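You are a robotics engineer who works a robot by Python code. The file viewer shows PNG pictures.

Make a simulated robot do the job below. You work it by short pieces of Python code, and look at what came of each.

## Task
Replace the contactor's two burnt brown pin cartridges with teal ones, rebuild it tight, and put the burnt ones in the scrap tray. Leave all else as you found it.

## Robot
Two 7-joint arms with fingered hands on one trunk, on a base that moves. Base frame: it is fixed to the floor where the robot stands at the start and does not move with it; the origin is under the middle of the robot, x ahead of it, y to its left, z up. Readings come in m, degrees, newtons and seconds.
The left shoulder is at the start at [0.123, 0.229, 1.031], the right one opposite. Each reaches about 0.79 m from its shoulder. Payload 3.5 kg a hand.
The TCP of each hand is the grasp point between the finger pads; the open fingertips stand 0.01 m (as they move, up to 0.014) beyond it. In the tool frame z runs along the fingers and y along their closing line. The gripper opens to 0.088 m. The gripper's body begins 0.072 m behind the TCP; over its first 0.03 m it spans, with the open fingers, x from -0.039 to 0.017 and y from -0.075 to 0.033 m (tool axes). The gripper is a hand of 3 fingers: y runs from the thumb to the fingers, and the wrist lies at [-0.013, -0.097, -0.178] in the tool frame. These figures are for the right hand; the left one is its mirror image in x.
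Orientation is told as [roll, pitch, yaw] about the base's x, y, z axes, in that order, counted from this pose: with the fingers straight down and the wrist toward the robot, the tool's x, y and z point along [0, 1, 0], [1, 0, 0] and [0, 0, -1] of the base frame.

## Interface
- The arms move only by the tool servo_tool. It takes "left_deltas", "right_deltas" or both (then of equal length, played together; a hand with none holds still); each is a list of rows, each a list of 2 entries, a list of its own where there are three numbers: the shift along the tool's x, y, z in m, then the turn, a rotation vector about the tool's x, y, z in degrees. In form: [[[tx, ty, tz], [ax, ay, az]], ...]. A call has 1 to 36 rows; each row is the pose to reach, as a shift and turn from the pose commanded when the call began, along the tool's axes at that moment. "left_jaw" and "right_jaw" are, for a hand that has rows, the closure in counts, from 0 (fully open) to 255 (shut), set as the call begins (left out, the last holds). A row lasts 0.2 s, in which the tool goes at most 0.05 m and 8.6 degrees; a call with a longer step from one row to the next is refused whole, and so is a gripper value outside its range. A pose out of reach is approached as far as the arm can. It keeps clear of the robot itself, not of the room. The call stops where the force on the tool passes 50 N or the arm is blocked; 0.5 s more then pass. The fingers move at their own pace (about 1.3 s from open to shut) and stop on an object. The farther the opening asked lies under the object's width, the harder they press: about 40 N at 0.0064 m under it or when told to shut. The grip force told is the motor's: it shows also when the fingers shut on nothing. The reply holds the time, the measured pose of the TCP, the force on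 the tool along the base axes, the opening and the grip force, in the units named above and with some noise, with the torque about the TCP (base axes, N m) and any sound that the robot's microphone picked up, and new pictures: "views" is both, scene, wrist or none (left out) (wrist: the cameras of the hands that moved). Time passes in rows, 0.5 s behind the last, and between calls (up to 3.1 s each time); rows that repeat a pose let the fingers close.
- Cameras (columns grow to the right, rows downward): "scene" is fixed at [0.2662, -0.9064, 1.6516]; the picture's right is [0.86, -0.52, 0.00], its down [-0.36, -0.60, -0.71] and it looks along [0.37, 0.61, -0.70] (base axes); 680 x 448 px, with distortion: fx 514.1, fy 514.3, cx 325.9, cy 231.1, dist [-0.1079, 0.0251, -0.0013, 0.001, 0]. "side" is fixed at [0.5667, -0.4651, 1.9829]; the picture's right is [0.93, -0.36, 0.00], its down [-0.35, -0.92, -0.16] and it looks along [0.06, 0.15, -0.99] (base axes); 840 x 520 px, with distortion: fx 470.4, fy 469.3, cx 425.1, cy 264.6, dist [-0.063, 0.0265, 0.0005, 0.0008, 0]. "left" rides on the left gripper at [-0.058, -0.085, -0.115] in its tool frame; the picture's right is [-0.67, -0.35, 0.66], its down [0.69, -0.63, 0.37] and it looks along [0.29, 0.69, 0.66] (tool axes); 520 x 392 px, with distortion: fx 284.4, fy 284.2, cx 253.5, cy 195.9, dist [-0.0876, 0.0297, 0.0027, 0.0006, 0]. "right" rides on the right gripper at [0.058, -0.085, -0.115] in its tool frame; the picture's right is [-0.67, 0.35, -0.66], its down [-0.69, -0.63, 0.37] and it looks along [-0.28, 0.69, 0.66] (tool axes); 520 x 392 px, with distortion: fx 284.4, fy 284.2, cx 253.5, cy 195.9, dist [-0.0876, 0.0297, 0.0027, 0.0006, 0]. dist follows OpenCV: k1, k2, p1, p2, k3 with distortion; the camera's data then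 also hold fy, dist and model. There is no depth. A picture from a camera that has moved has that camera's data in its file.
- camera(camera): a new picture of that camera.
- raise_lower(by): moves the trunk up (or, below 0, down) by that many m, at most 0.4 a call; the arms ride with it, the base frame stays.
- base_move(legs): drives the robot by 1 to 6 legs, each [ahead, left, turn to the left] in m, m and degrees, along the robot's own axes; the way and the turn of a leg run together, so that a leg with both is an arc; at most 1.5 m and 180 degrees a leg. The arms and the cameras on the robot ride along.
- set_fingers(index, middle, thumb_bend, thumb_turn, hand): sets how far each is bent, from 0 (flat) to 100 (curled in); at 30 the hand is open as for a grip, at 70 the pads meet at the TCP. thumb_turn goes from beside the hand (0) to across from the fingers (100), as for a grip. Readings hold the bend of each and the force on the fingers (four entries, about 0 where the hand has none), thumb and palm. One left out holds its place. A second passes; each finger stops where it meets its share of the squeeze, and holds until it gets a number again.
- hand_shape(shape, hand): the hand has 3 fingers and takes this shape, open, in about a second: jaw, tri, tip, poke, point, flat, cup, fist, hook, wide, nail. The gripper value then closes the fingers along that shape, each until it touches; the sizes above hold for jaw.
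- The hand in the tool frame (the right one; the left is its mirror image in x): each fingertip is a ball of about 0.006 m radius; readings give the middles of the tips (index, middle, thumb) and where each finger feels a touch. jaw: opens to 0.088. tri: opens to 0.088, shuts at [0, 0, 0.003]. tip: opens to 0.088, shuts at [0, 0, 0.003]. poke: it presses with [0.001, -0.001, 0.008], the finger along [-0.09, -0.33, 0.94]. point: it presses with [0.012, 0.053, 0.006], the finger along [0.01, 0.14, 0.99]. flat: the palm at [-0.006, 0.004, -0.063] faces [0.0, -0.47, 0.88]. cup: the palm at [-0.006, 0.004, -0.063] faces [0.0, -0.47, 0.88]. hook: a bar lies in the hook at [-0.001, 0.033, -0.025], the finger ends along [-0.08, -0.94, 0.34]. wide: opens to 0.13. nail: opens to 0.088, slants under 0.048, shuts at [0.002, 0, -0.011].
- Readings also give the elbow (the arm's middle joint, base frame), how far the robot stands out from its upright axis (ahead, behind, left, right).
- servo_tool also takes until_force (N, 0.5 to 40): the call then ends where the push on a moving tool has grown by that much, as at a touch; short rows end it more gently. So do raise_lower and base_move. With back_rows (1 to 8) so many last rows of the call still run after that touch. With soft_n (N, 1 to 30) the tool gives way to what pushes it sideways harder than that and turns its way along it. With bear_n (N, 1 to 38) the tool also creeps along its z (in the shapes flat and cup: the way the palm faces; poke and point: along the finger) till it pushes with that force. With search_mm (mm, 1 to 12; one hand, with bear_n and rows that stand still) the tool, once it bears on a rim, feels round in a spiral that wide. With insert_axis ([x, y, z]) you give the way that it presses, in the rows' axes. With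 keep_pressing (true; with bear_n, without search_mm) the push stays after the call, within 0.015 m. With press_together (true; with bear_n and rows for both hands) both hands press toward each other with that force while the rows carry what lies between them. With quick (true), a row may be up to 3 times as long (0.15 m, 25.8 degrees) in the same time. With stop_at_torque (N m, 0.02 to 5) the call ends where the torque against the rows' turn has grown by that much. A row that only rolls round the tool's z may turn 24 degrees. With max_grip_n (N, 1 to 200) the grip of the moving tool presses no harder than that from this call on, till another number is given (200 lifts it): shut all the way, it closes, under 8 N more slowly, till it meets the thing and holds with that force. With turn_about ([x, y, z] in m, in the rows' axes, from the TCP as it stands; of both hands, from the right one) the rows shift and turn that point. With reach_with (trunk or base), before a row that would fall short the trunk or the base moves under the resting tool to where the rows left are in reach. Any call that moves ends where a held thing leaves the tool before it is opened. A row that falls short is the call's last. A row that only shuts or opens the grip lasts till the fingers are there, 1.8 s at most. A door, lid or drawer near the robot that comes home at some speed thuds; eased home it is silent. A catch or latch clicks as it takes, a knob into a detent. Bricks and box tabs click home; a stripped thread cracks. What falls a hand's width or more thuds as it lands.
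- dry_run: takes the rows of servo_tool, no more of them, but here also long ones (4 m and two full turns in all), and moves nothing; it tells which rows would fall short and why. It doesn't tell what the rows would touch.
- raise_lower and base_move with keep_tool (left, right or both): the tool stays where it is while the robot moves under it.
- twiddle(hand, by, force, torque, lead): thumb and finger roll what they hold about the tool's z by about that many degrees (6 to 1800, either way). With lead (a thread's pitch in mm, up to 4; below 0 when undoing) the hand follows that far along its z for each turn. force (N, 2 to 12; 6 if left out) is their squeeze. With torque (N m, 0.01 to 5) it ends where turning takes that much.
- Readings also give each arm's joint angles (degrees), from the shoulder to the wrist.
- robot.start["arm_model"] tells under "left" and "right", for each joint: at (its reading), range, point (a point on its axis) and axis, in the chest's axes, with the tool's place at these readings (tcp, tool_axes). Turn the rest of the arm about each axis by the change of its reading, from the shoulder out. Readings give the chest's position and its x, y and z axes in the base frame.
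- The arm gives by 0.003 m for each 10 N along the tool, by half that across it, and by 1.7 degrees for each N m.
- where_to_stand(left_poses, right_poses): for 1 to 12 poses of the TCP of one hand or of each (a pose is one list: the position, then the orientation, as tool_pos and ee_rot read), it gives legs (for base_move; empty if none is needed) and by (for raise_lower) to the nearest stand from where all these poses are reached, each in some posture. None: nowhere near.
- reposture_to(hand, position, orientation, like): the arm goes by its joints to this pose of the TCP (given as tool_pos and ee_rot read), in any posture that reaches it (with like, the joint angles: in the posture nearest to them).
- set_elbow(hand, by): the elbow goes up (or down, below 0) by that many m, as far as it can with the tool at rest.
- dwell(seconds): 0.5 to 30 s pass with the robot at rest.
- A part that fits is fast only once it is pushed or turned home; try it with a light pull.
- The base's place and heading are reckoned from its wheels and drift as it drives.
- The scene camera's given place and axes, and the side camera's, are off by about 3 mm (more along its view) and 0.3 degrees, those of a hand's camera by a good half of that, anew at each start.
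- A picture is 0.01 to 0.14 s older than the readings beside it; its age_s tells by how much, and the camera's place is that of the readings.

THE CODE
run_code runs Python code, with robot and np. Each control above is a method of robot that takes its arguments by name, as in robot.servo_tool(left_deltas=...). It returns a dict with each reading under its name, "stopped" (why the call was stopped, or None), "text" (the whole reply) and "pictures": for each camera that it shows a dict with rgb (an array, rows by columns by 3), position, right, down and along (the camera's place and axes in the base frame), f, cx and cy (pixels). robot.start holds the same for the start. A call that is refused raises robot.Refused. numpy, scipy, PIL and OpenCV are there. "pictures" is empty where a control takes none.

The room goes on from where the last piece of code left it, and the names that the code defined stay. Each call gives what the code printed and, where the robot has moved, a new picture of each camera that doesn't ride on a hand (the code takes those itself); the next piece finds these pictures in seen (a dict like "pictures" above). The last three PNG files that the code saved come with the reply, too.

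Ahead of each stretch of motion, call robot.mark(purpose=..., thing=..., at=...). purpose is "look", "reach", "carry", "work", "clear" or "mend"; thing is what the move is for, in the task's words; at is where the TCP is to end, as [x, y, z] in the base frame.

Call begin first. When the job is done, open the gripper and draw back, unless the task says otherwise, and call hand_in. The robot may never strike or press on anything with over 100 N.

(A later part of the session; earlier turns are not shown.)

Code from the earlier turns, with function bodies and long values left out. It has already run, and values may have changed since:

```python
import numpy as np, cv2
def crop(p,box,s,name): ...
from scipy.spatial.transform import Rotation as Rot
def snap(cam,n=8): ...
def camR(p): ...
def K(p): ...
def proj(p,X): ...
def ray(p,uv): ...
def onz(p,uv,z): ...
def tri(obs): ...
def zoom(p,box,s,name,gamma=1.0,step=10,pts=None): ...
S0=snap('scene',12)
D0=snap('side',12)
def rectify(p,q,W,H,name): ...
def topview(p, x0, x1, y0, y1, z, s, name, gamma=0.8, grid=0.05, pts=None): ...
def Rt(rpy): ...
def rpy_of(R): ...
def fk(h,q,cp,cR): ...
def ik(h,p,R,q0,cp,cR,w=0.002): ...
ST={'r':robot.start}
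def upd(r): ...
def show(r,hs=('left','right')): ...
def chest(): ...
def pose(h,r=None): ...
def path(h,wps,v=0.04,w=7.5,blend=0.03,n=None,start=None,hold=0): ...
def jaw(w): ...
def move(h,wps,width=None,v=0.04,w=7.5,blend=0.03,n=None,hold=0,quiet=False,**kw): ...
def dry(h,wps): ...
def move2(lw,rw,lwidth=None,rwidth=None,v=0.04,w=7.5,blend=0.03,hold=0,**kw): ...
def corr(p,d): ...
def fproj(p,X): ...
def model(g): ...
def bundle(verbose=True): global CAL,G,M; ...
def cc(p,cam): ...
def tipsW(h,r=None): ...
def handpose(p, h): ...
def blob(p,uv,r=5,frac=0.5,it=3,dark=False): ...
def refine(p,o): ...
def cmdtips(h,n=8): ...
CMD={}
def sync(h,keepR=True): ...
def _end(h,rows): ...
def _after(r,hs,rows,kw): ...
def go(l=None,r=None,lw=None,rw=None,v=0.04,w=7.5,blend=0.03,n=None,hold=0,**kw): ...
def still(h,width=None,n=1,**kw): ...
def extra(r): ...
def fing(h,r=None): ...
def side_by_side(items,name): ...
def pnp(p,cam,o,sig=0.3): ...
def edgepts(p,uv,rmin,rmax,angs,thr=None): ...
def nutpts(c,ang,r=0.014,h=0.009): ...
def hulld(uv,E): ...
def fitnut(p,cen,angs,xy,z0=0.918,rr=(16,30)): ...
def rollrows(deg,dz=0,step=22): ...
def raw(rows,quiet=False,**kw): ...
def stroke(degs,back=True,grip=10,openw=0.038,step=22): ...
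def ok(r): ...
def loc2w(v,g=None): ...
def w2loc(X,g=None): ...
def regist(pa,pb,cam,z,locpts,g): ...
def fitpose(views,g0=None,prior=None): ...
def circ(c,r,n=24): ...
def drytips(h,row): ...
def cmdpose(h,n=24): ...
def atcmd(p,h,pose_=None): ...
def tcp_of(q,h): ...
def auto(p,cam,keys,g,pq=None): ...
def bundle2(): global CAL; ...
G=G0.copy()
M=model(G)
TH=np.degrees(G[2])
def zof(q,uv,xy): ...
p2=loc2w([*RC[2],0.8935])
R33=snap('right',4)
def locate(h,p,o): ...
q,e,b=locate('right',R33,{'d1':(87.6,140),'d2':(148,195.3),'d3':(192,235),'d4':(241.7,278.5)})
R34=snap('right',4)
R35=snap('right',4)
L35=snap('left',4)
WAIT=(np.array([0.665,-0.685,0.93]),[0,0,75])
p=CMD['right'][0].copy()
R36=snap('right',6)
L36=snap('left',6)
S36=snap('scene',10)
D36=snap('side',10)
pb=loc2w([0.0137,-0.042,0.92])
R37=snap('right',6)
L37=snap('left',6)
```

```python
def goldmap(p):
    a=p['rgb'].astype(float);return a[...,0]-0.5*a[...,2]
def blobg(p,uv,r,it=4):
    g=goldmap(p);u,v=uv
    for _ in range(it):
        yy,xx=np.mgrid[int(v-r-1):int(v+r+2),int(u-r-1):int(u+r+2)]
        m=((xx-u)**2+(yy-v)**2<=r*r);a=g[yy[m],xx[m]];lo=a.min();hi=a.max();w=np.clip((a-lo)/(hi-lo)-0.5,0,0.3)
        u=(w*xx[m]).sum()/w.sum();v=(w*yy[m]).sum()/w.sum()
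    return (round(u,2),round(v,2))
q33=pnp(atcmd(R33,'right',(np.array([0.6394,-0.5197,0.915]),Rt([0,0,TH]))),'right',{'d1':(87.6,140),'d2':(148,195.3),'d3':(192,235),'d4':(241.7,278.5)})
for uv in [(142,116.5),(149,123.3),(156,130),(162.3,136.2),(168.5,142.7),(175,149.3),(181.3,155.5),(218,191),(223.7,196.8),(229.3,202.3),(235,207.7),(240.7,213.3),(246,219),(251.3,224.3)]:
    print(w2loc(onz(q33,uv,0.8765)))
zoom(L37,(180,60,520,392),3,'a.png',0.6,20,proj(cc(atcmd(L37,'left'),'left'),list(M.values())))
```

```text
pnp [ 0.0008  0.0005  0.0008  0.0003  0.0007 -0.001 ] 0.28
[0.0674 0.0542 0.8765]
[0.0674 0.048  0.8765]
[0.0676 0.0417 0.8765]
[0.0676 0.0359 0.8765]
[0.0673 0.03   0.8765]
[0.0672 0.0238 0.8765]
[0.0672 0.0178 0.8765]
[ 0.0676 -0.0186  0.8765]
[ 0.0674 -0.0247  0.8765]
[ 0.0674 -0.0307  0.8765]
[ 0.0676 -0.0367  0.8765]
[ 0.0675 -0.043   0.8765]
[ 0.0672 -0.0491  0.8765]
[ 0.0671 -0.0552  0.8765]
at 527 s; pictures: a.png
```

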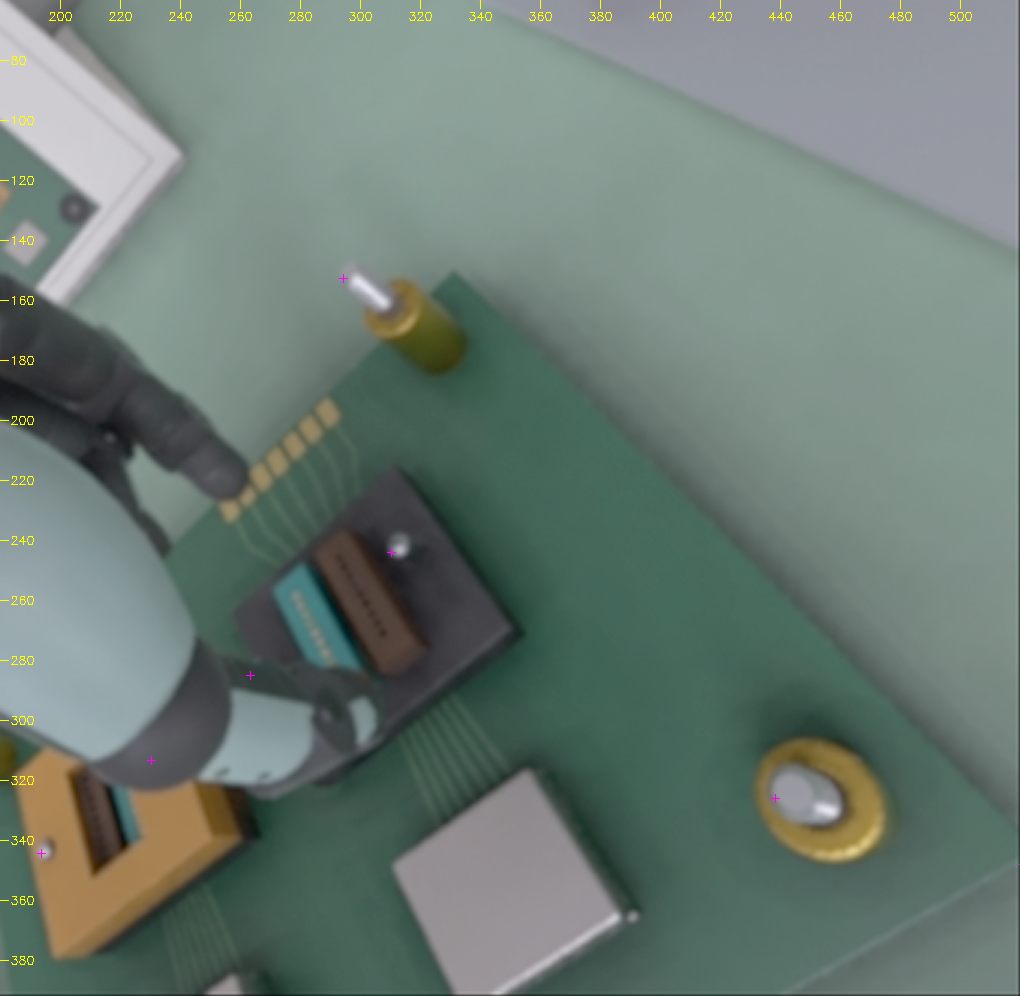

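```python
_model0=model
LM={}
for i in range(7):
    LM['p%d'%(i+1)]=(0.0674,0.0362+0.00605*(3-i),0.8765);LM['q%d'%(i+1)]=(0.0674,-0.0364+0.00605*(3-i),0.8765)
LM['brdC']=(0.072,-0.1,0.8765);LM['brdB']=(0.072,0.1,0.8765)
def model(g):
    m=_model0(g)
    for k,v in LM.items(): m[k]=loc2w(v,g)
    return m
M=model(G)
qL,eL,bL=locate('left',L37,{'d4':(312.7,241.8),'d1':(194.5,343.5),'D':(444.3,323.7),'C':(296.3,150.7),'q7':(289.3,197.3),'q6':(283.3,203.3),'q5':(277.7,208.8),'q4':(272.2,214),'brdC':(331.5,150)})
qR,eR,bR=locate('right',R37,{'d1':(244.5,39.6),'d2':(239,57.5),'d3':(234,74.5),'d4':(226.5,98.7),'D':(152.3,46),'C':(272,137),'brdD':(104.5,81.5),'brdC':(254.5,177.5)})
for k,(a,b) in {'brown far-right':((295.7,236),(238,104.5)),'brown near-right':((318,271.5),(210.8,87.3)),'brown near-left':((305.5,281.5),(214.8,81.5)),'brown far-left':((284.3,244),(240,99.5)),
 'teal far-right':((281.3,247.3),(240,98)),'teal far-left':((270.5,255.7),(242.7,92)),'sock near-right':((350.5,269),(198,95.7)),'sock far-right':((312,215),(236.7,123.5)),'sock far-left':((257.5,264.5),(244.7,90.5)),
 'brown nr base':((323.7,275.8),(208.5,90.5))}.items():
    X,e=tri([(qL,a),(qR,b)]);print(k,w2loc(X),e)
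```

```text
pnp [-0.0013  0.0016  0.0012  0.0028  0.0011 -0.0008] 0.77
true-cmd [ 0.0004  0.0019 -0.0006] [-0.13 -0.08  2.96]
pnp [ 0.0016  0.0002  0.     -0.0023 -0.004   0.0003] 1.08
true-cmd [ 0.001  -0.0003  0.0005] [ 0.11  0.24 74.99]
brown far-right [ 0.0274 -0.0483  0.8929] [array([-0.8, -0.7]), array([-0.7, -0. ])]
brown near-right [-0.0004 -0.0481  0.8905] [array([1. , 0.9]), array([0.8, 0.1])]
brown near-left [ 0.0003 -0.0384  0.8909] [array([0., 0.]), array([0., 0.])]
brown far-left [ 0.0287 -0.0389  0.8924] [array([-0.5, -0.4]), array([-0.4, -0. ])]
teal far-right [ 0.0288 -0.0357  0.8917] [array([-0.3, -0.3]), array([-0.3, -0. ])]
teal far-left [ 0.0292 -0.0264  0.8927] [array([-0.7, -0.6]), array([-0.6, -0. ])]
sock near-right [-0.0078 -0.0627  0.8853] [array([-0.4, -0.3]), array([-0.3, -0.1])]
sock far-right [ 0.0351 -0.0629  0.8859] [array([-0.2, -0.2]), array([-0.2, -0. ])]
sock far-left [ 0.0349 -0.0114  0.8863] [array([-0.1, -0.1]), array([-0.1, -0. ])]
brown nr base [-0.0008 -0.0475  0.885 ] [array([-0.5, -0.5]), array([-0.4, -0.1])]
at 527 s; pictures: none, as the robot has not moved
```

```python
r=upd(robot.hand_shape(shape='nail',hand='left'));fing('left')
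pb=loc2w([0.0139,-0.0428,0.908])-eL*[1,1,0]
r=go(l=[(pb,[0,0,TH])],lw=0.039,v=0.004,n=5);fing('left')
R38=snap('right',6);L38=snap('left',6)
zoom(L38,(210,170,390,330),6,'a.png',0.5,10,proj(cc(atcmd(L38,'left'),'left'),tipsW('left')))
zoom(R38,(180,20,290,135),9,'b.png',0.5,10,fproj(qR,tipsW('left')))
```

```text
left tips [[0.0, 0.0491, 0.0023], [0.0082, -0.0037, -0.0402], [-0.0001, -0.0501, 0.0011]] ff [0.1, 0.0, 0.0, 0.0, 0.0, 0.1] bend [31.0, 93.0, 33.0, 98.0]
t 529.6 stopped: None
  left [0.6405, -0.5276, 0.9084] [-0.1, 0.2, 3.0] F [-0.3, -0.2, 0.6] T [0.04, -0.03, 0.02] w 0.039 g 0.1 q [117.2, 12.5, -104.9, 69.1, 96.6, -72.5, 114.1]
   >> right_touch: [[0.0059, 0.0211, 0.0029], [-0.009, 0.0206, 0.003], [0.0021, -0.023, 0.0017]]
   cmd {'left': array([ 0.6396, -0.5284,  0.908 ])}
   left tips [[-0.0011, 0.0248, -0.01], [0.0081, -0.003, -0.0394], [0.0, -0.0264, -0.0111]] ff [0.0, 0.1, 0.0, 0.0, 0.0, 0.0] bend [61.0, 93.0, 39.0, 100.0]
at 530 s; pictures: scene, side, a.png, b.png
```

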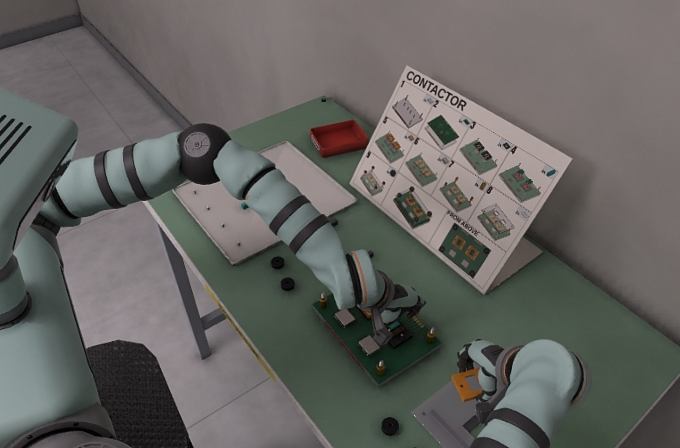

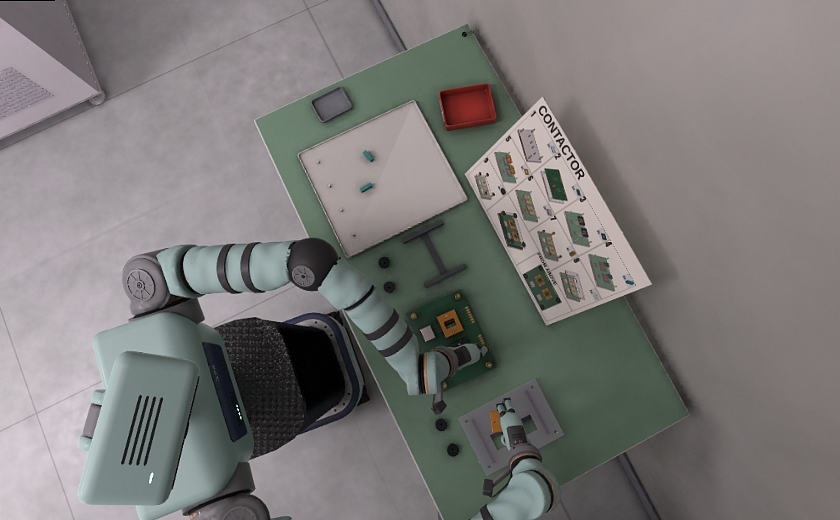

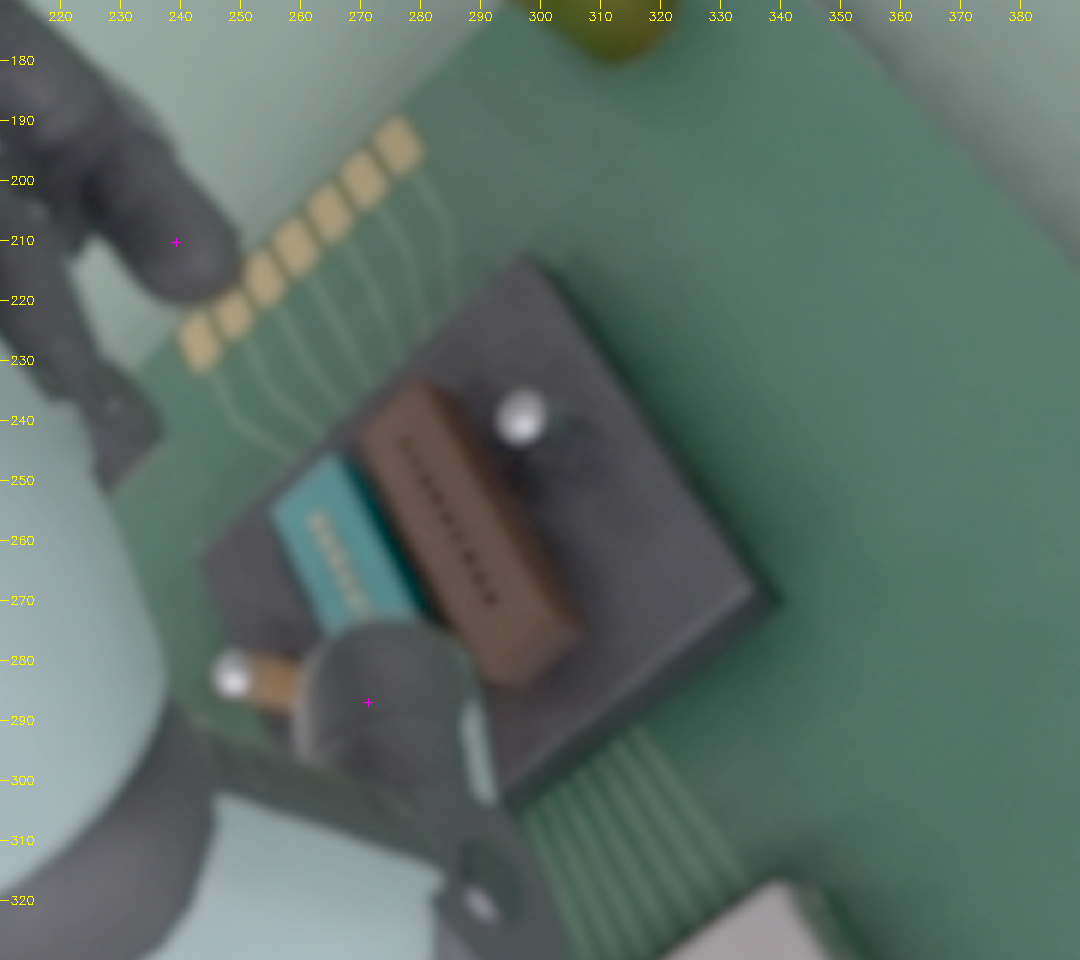

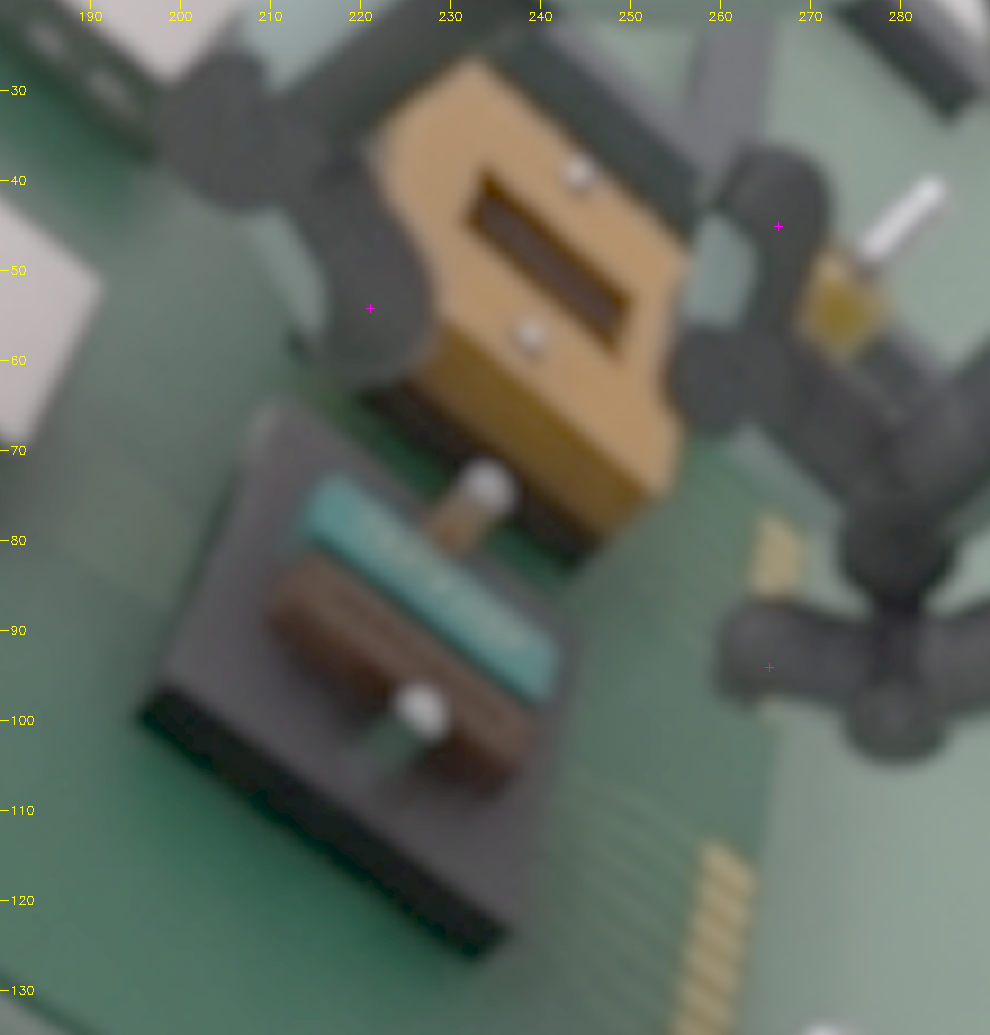

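```python
def autoobs(q,p,keys):
    o={}
    for k in keys:
        uv=fproj(q,M[k])[0];d=np.linalg.norm(q['position']-M[k])
        if k[0] in 'pq': o[k]=blobg(p,uv,max(2.5,p['f']*0.0036/d))
        elif k[0]=='d': o[k]=blob(p,uv,max(3,p['f']*0.003/d))
    return o
q0=cc(atcmd(L38,'left'),'left');print({k:fproj(q0,M[k])[0].round(1) for k in('d1','d3','d4','C','D','brdC','q7','q1')})
o={'d4':(296.8,239.5),'d3':(248.7,283.2),'q7':(276.3,194.3),'q6':(270.5,200.2),'q5':(264.7,205.7),'q4':(259.2,211.3),'q3':(253.7,216.7),'q1':(243.3,227.2)}
qL,eL,bL=locate('left',L38,o)
for uv in((278,243.5),(291.7,269.8),(280.5,233),(268.7,241.5),(302,270.5),(289.5,281)): print(w2loc(onz(qL,uv,0.8915)))
print('teal',[w2loc(onz(qL,uv,0.8915)) for uv in((265.7,245.3),(254.7,254),(262.5,256.5))])
print('tips',w2loc(tri([(qL,(241.5,212)),(qR,(265,92.5))])[0]),w2loc(tri([(qL,(273,286)),(qR,(221.5,55))])[0]),w2loc(CMD['left'][0]+eL+np.array(ST['r']['left_fingertips'])@bL.T))
```

```text
{'d1': array([177.4, 345.3]), 'd3': array([247.4, 284. ]), 'd4': array([295.3, 241.2]), 'C': array([279.1, 146.3]), 'D': array([422.9, 328.3]), 'brdC': array([317.6, 146.4]), 'q7': array([275.4, 195. ]), 'q1': array([242.6, 227.4])}
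pnp [-0.0008  0.0008 -0.0002  0.002   0.001   0.0019] 0.7
true-cmd [-0.0002  0.0008  0.0003] [ 0.   -0.    2.89]
[ 0.0234 -0.0437  0.8915]
[ 0.0041 -0.0433  0.8915]
[ 0.0279 -0.0484  0.8915]
[ 0.0293 -0.0388  0.8915]
[-0.0003 -0.0484  0.8915]
[-0.0003 -0.0389  0.8915]
teal [array([ 0.0287, -0.0358,  0.8915]), array([ 0.0296, -0.026 ,  0.8915]), array([ 0.0241, -0.0303,  0.8915])]
tips [ 0.0375 -0.0449  0.9187] [-0.0114 -0.0433  0.9188] [[ 0.038  -0.0451  0.9183]
 [ 0.0102 -0.0358  0.9477]
 [-0.0132 -0.0439  0.9194]]
at 530 s; pictures: none, as the robot has not moved
```

```python
Rc=Rot.from_euler('z',G[2]).as_matrix()
p=CMD['left'][0]+Rc@[0.0008,0.0006,0]
r=go(l=[([*p[:2],0.888],None)],lw=0.035,v=0.007);fing('left')
r=go(l=[([*p[:2],0.877],None)],v=0.002,until_force=3);fing('left')
R39=snap('right',6);L39=snap('left',6)
zoom(L39,(190,170,340,320),7,'a.png',0.5,10)
zoom(R39,(180,40,290,135),9,'b.png',0.5,10)
```

```text
t 530.9 stopped: None
  left [0.6399, -0.5254, 0.8881] [-0.1, 0.2, 3.0] F [-0.2, -1.1, -0.4] T [0.0, -0.02, 0.03] w 0.035 g 0.1 q [115.2, 11.4, -105.7, 68.2, 94.3, -71.3, 114.8]
   >> right_touch: [[0.005, 0.0211, 0.0026], [-0.009, 0.0203, 0.0028], [0.0002, -0.0222, 0.0035]]
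   cmd {'left': array([ 0.6403, -0.5278,  0.888 ])}
   left tips [[-0.0013, 0.0239, -0.0101], [0.008, -0.0032, -0.0404], [-0.0007, -0.024, -0.0118]] ff [0.1, 0.0, 0.1, 0.1, 0.1, 0.0] bend [62.0, 93.0, 43.0, 100.0]
t 532.7 stopped: stopped in row 7 (left hand): the force on the tool changed by as much as was asked; the commanded pose now lies on the row's line, as far along as the tool got
  left [0.641, -0.5269, 0.8809] [-0.1, 0.1, 3.0] F [-0.1, -0.4, 0.8] T [-0.01, -0.01, -0.01] w 0.035 g 0.0 q [114.5, 10.8, -105.9, 67.6, 93.5, -70.9, 115.0]
   >> left_touch: [[-0.004, 0.0206, -0.0038], -, -]
   >> right_touch: [[0.0056, 0.0211, 0.0032], [-0.0078, 0.0213, 0.0039], [-0.0004, -0.0236, 0.0033]]
   >> stopped in row 7 (left hand): the force on the tool changed by as much as was asked; the commanded pose now lies on the row's line, as far along as the tool got
   cmd {'left': array([ 0.6394, -0.5269,  0.88  ])}
   left tips [[-0.0006, 0.0233, -0.0109], [0.008, -0.0032, -0.0404], [-0.0007, -0.024, -0.0118]] ff [0.9, 0.0, 0.0, 0.0, 0.0, 0.0] bend [63.0, 93.0, 43.0, 100.0]
at 533 s; pictures: scene, side, a.png, b.png
```

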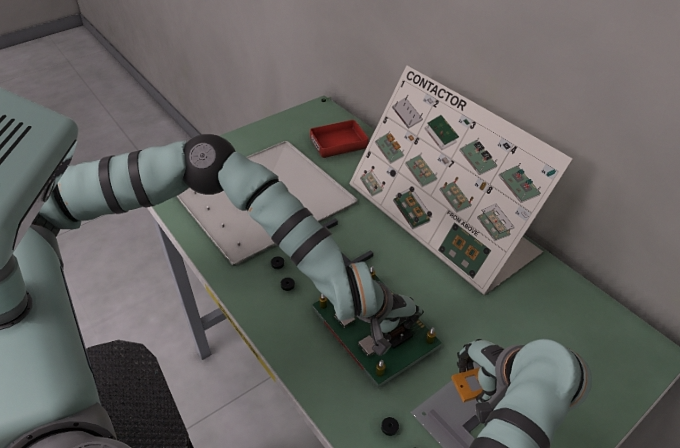

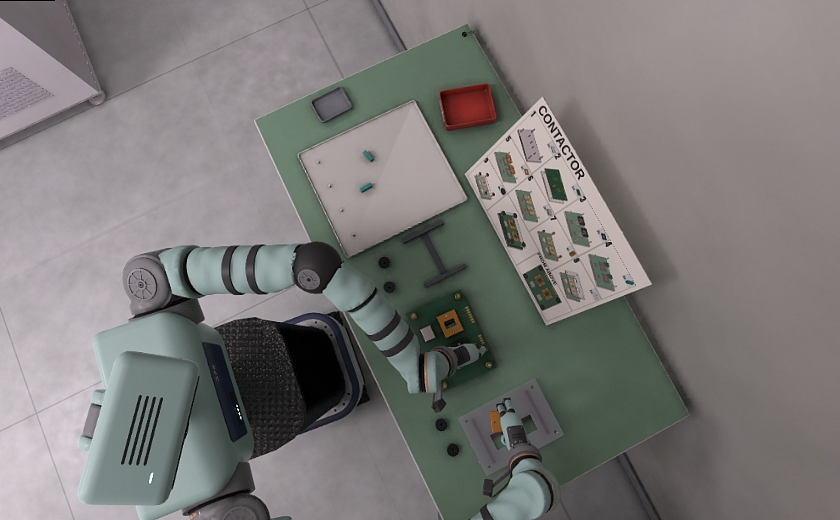

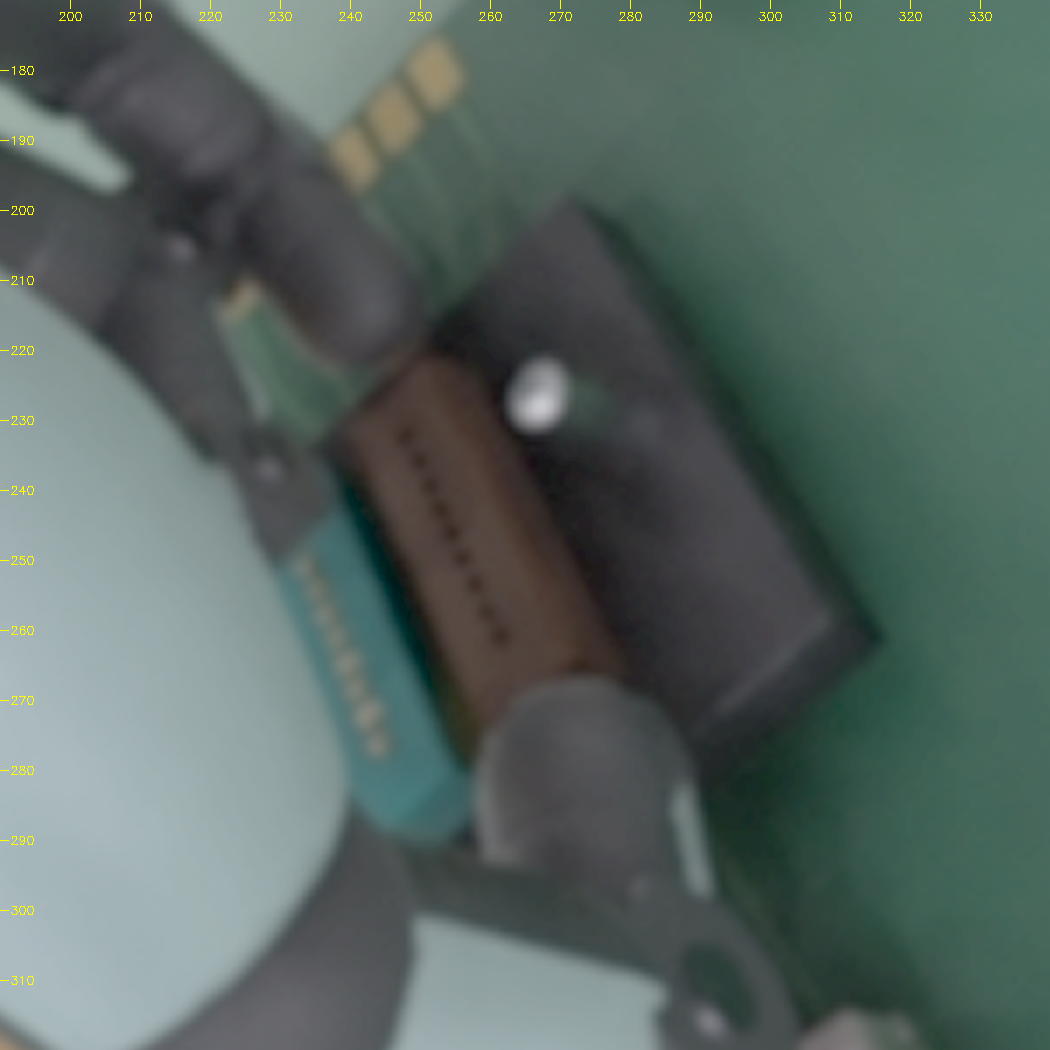

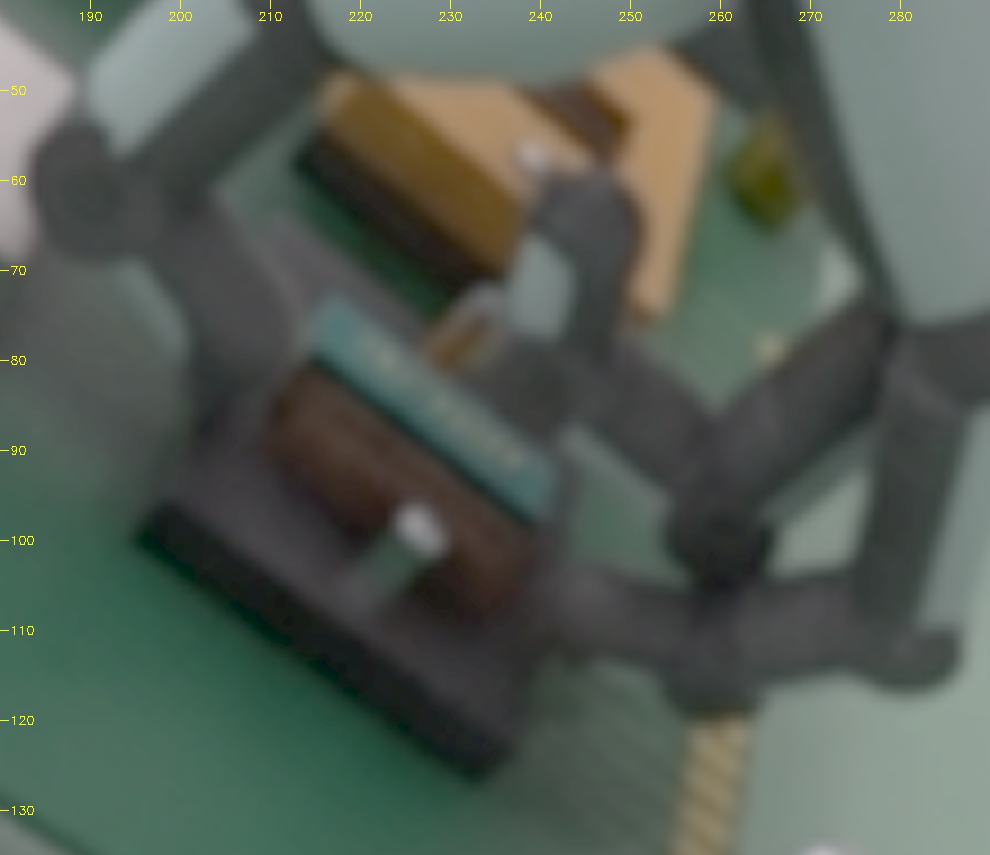

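```python
r=still('left',0,n=4,max_grip_n=10,bear_n=3);fing('left');print(CMD['left'][0])
R40=snap('right',4);L40=snap('left',4)
zoom(L40,(190,170,340,320),6,'a.png',0.5,10)
zoom(R40,(180,40,290,135),8,'b.png',0.5,10)
```

```text
t 534.7 stopped: None
  left [0.6408, -0.5264, 0.8805] [-0.1, 0.1, 3.0] F [0.8, -0.1, 3.8] T [0.02, 0.01, -0.02] w 0.0258 g 10.0 q [114.3, 10.8, -105.9, 67.6, 93.4, -70.9, 115.0]
   >> left_mean force: [0.15, 0.2, 3.54]
   >> left_touch: [[0.0004, 0.0148, -0.0082], -, [0.0013, -0.015, -0.0069]]
   >> right_mean force: [0.01, 0.05, -0.19]
   >> right_touch: [[0.0049, 0.022, 0.0035], [-0.0101, 0.021, 0.0024], [0.001, -0.0217, 0.0019]]
   left tips [[-0.0008, 0.0172, -0.0111], [0.0079, -0.0028, -0.0495], [-0.0009, -0.0198, -0.012]] ff [10.3, 0.0, 0.0, 0.0, 9.2, 0.0] bend [70.0, 100.0, 50.0, 100.0]
[ 0.6397 -0.5268  0.8792]
at 535 s; pictures: scene, side, a.png, b.png
```

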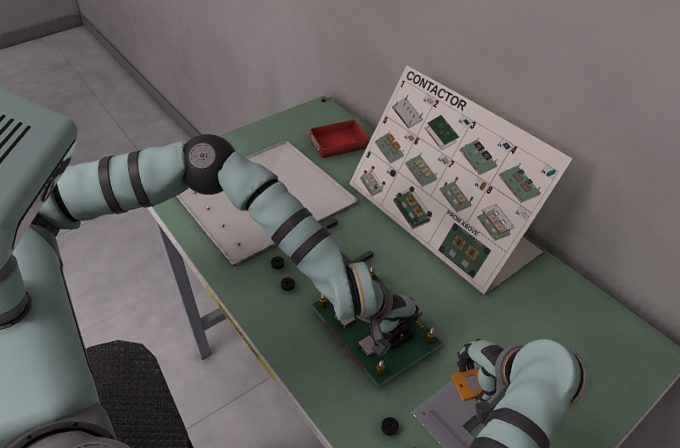

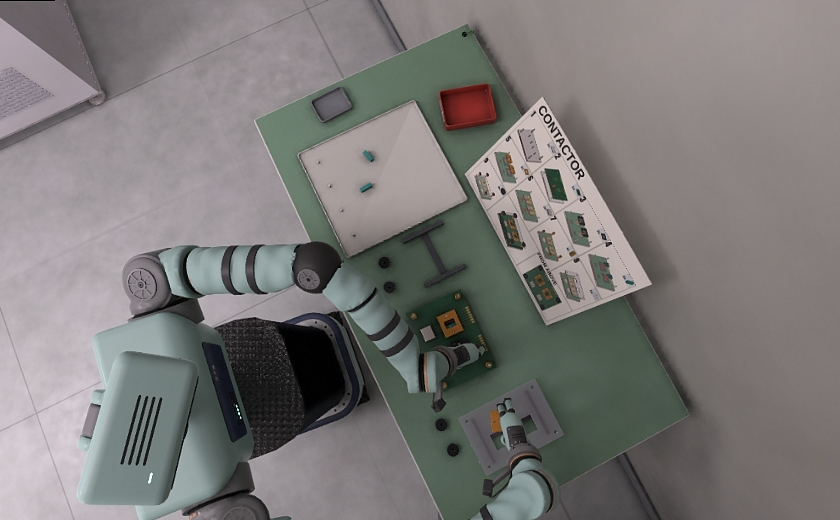

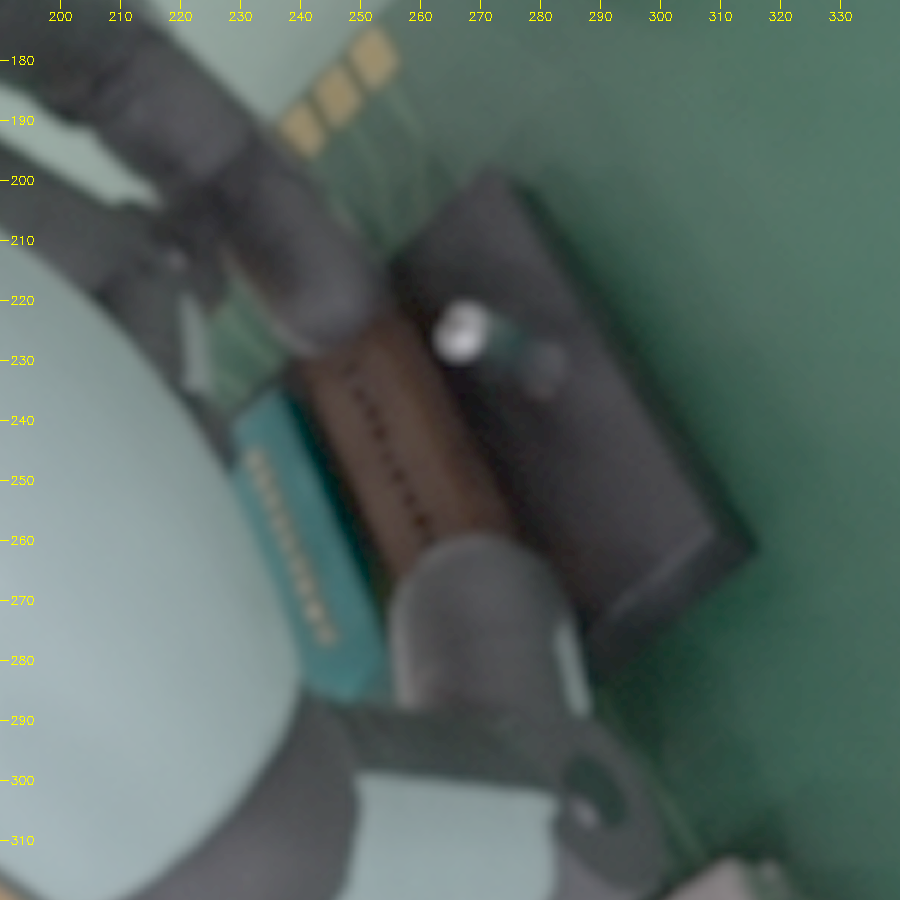

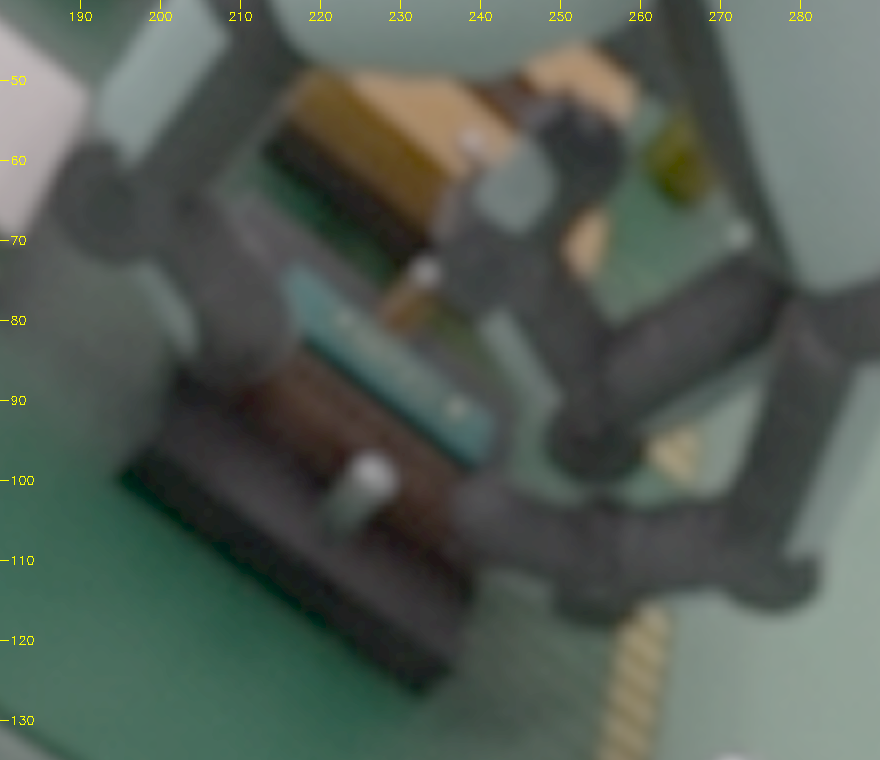

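```python
robot.mark(purpose='work',thing='burnt brown cartridge (right socket)',at=(CMD['left'][0]+[0,0,0.018]).tolist())
BR_GRIP={2:(CMD['left'][0].copy(),CMD['left'][1].copy())}
p=CMD['left'][0].copy()
r=go(l=[(p+[0,0,0.018],None)],v=0.0025,until_force=11);fing('left')
R41=snap('right',4);L41=snap('left',4)
zoom(L41,(190,170,340,320),6,'a.png',0.5,10)
zoom(R41,(180,40,290,135),8,'b.png',0.5,10)
```

```text
t 536.7 stopped: None
  left [0.6403, -0.5265, 0.8983] [-0.1, 0.2, 3.0] F [-0.4, -0.1, 0.6] T [-0.05, 0.01, -0.01] w 0.0249 g 10.8 q [115.8, 12.0, -104.7, 68.4, 95.1, -72.3, 114.3]
   >> left_touch: [[0.0011, 0.0136, -0.007], -, [0.0007, -0.0144, -0.0048]]
   >> right_touch: [[0.005, 0.0218, 0.0023], [-0.0093, 0.0225, 0.0033], [-0.0008, -0.0224, 0.001]]
   cmd {'left': array([ 0.6398, -0.5267,  0.8972])}
   left tips [[-0.0008, 0.0172, -0.0111], [0.0079, -0.0028, -0.0495], [-0.0022, -0.0201, -0.0111]] ff [8.0, 0.0, 0.1, 0.0, 8.4, 0.1] bend [70.0, 100.0, 50.0, 100.0]
at 537 s; pictures: scene, side, a.png, b.png
```

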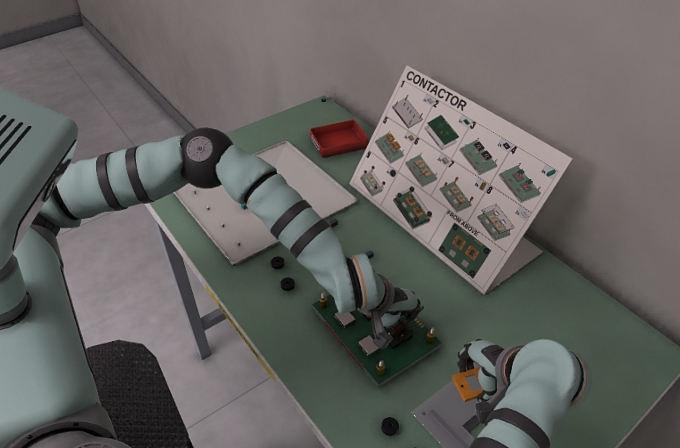

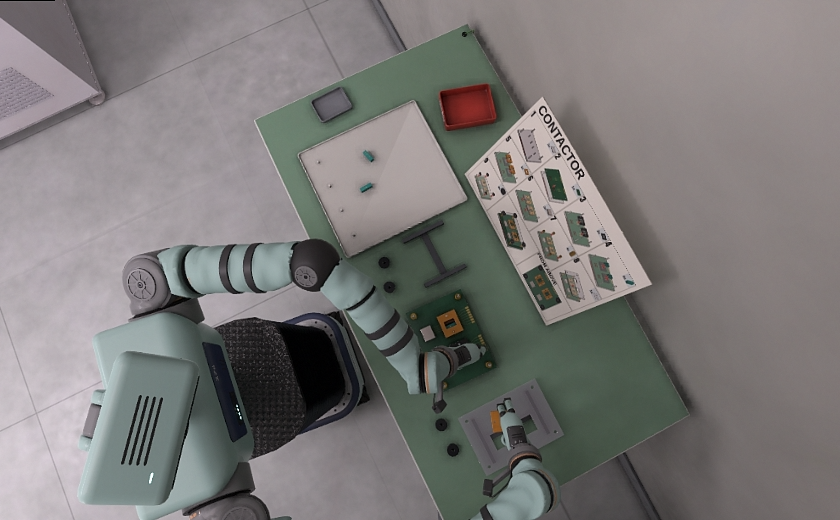

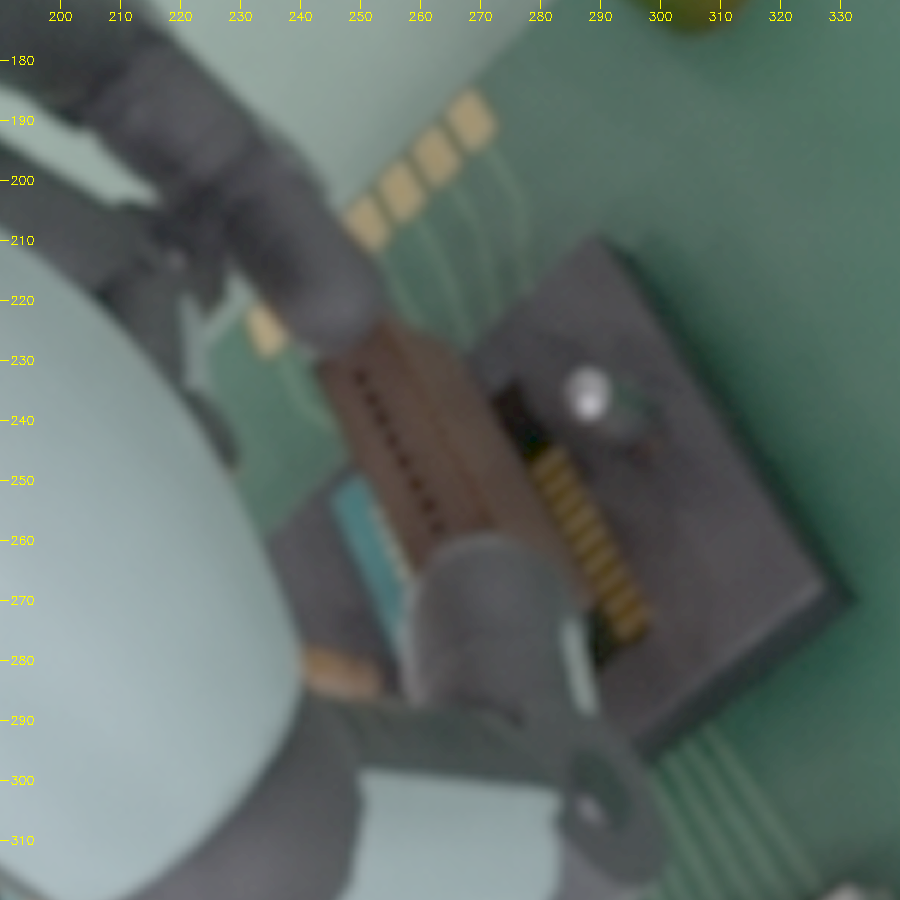

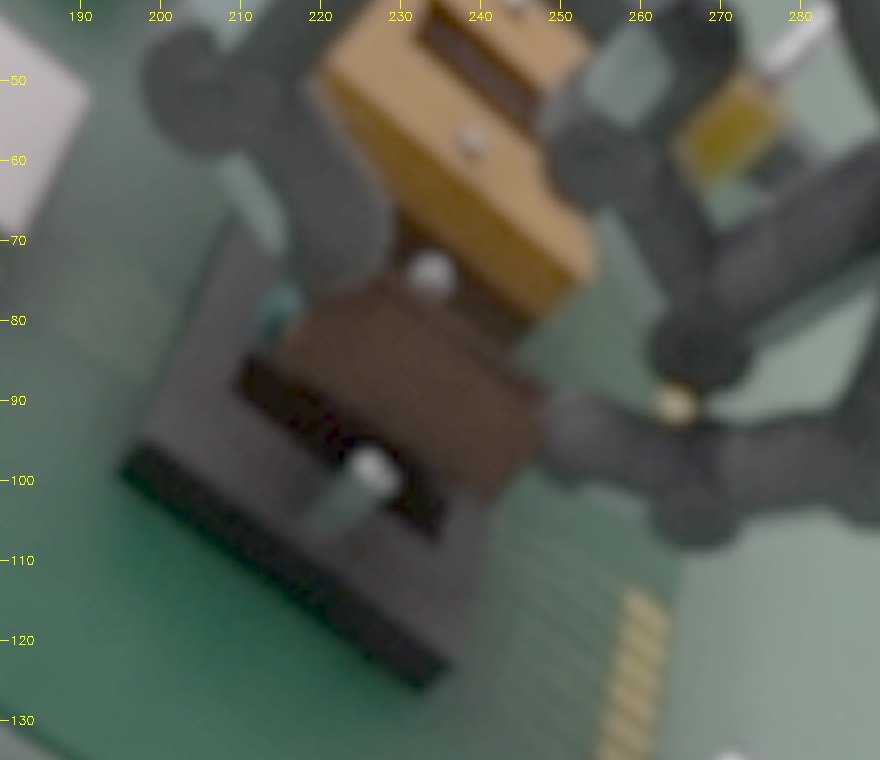

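```python
qD=cc(D36,'side');qS=cc(S0,'scene')
for a,b in (((322,148.5),(446.5,125.5)),((310.5,129),(439,92)),((367.5,139),(495.5,117)),((355,120),(488,84))):
    print(tri([(qS,a),(cc(D0,'side'),b)]))
c,cRr=chest()
for t in ([0.85,0.035,0.885,0,-12,20],[0.85,0.035,0.885,0,-18,20],[0.845,0.035,0.885,0,-15,30],[0.855,0.035,0.89,0,-20,25]):
    q,e,el,mg=ik('left',np.array(t[:3]),Rt(t[3:]),np.array([70,50,-40,40,50,-45,48.]),c,cRr);print(t,q.round(0),round(e,4))
p=CMD['left'][0].copy()
W_SCRAP=lambda p,t:[(p+[0,0,0.045],None),([0.68,-0.15,0.955],[0,-5,10]),([0.80,0.03,0.945],[0,-15,22]),(t+np.array([-0.008,0,0.035]),[0,-17,24]),(t,[0,-17,24])]
T1=np.array([0.855,0.025,0.887])
rows=path('left',W_SCRAP(p,T1),0.04,7.5,0.03,start=CMD['left']);print(len(rows),robot.dry_run(left_deltas=rows)['text'])
```

```text
(array([0.8066, 0.0103, 0.8913]), [array([0.1, 0. ]), array([-0.1, -0. ])])
(array([0.8231, 0.1005, 0.8929]), [array([-0.5, -0. ]), array([0.5, 0.1])])
(array([ 0.9308, -0.0106,  0.8885]), [array([0., 0.]), array([-0., -0.])])
(array([0.948 , 0.0775, 0.8922]), [array([-0.6, -0. ]), array([0.6, 0.1])])
[0.85, 0.035, 0.885, 0, -12, 20] [ 83.  39. -60.  11.  79. -37.  25.] 0.0109
[0.85, 0.035, 0.885, 0, -18, 20] [ 81.  39. -54.  12.  68. -32.  27.] 0.0019
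[0.845, 0.035, 0.885, 0, -15, 30] [ 83.  37. -60.  12.  61. -40.  48.] 0.0039
[0.855, 0.035, 0.89, 0, -20, 25] [ 82.  38. -60.  12.  61. -32.  42.] 0.0022
20 left hand would fall short: row 19, 20 (row 19: the arm is stretched; short by 0.005 m and 0.0 degrees; the last pose is in reach with the trunk moved by -0.1 m; with reach_with the robot looks for a place from which the rows are in reach)
left fingertips at the last pose, as now bent (base frame): [[0.868, 0.03, 0.903], [0.836, 0.025, 0.934], [0.835, 0.014, 0.892]]
at 537 s; pictures: scene, side
```

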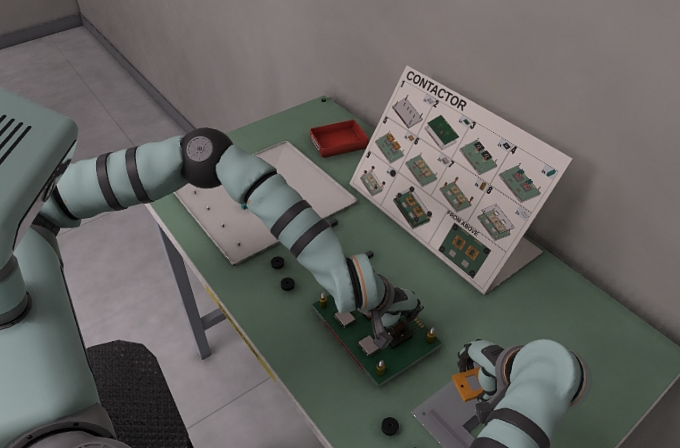

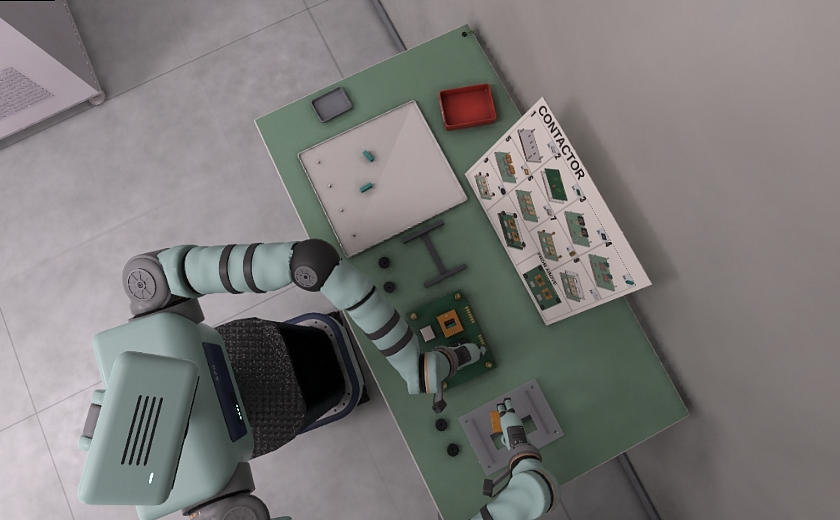

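```python
for t in ([0.86,0.035,0.89,0,-25,20],[0.865,0.035,0.888,0,-30,20],[0.865,0.035,0.888,0,-35,20],[0.855,0.03,0.895,0,-28,15],[0.865,0.035,0.888,0,-40,20]):
    q,e,el,mg=ik('left',np.array(t[:3]),Rt(t[3:]),np.array([70,50,-40,40,50,-45,48.]),c,cRr);print(t,q.round(0),round(e,4))
def W_SCRAP(p,t,o=[0,-33,20]): return [(p+[0,0,0.045],None),([0.68,-0.17,0.955],[0,-10,10]),([0.79,0.02,0.95],[0,-26,20]),(t+np.array([-0.006,0,0.04]),o),(t,o)]
T1=np.array([0.864,0.032,0.887])
rows=path('left',W_SCRAP(p,T1),0.04,7.5,0.03,start=CMD['left']);print(len(rows),robot.dry_run(left_deltas=rows)['text'])
```

```text
[0.86, 0.035, 0.89, 0, -25, 20] [ 78.  40. -50.  19.  50. -27.  39.] 0.0001
[0.865, 0.035, 0.888, 0, -30, 20] [ 75.  41. -48.  22.  34. -23.  52.] 0.0001
[0.865, 0.035, 0.888, 0, -35, 20] [ 69.  40. -33.  29.  11. -23.  61.] 0.0
[0.855, 0.03, 0.895, 0, -28, 15] [ 70.  45. -41.  33.  43. -28.  40.] 0.0
[0.865, 0.035, 0.888, 0, -40, 20] [ 64.  37. -19.  32.  -9. -20.  65.] 0.0
20 every row is in reach
left fingertips at the last pose, as now bent (base frame): [[0.872, 0.034, 0.907], [0.833, 0.03, 0.927], [0.843, 0.022, 0.886]]
at 537 s; pictures: scene, side
```

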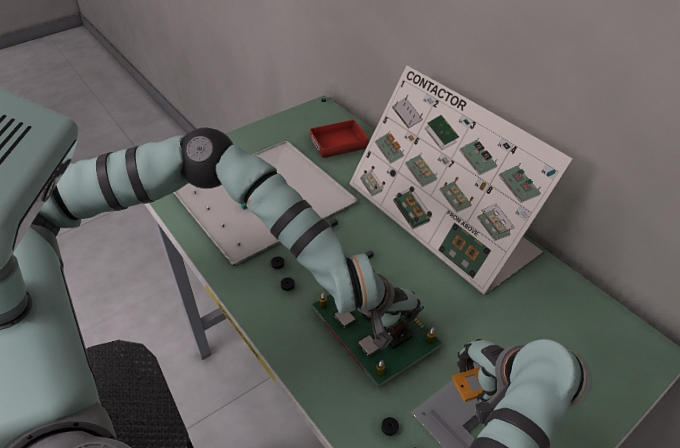

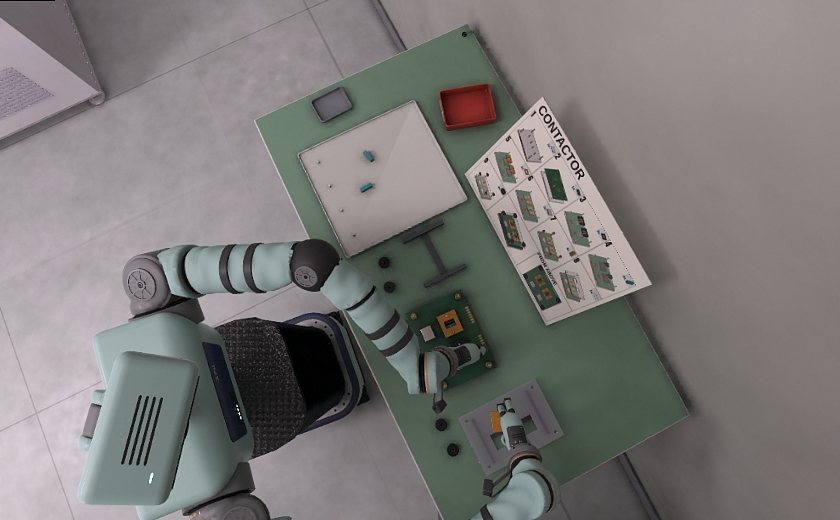

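```python
T1=np.array([0.862,0.036,0.902])
robot.mark(purpose='carry',thing='burnt brown cartridge, to the scrap tray',at=T1.tolist())
p=CMD['left'][0].copy()
r=go(l=W_SCRAP(p,T1,[0,-29,16]));fing('left')
L42=snap('left',4);S42=snap('scene',6);R42=snap('right',8)
zoom(L42,(130,100,400,392),3,'a.png',0.6,20)
zoom(S42,(270,80,390,180),8,'b.png',0.6,10)
zoom(R42,(180,40,290,135),9,'c.png',0.5,10)
```

```text
t 541.5 stopped: None
  left [0.8663, 0.038, 0.9017] [0.0, -28.8, 16.3] F [-0.5, -0.1, 0.3] T [-0.01, 0.0, 0.0] w 0.0239 g 10.1 q [90.2, 45.0, -123.7, 25.2, 81.3, -7.3, 65.0]
   >> left_touch: [[0.002, 0.0152, -0.0061], -, [0.0029, -0.0146, -0.0054]]
   >> right_touch: [[0.0048, 0.0215, 0.0034], [-0.0089, 0.022, 0.0036], [-0.0004, -0.022, 0.0022]]
   cmd {'left': array([0.862, 0.036, 0.902])}
   left tips [[-0.0008, 0.0172, -0.0111], [0.0078, -0.0019, -0.0483], [-0.0011, -0.0179, -0.0125]] ff [7.7, 0.1, 0.0, 0.0, 7.5, 0.0] bend [70.0, 100.0, 50.0, 100.0]
at 542 s; pictures: scene, side, a.png, b.png, c.png
```

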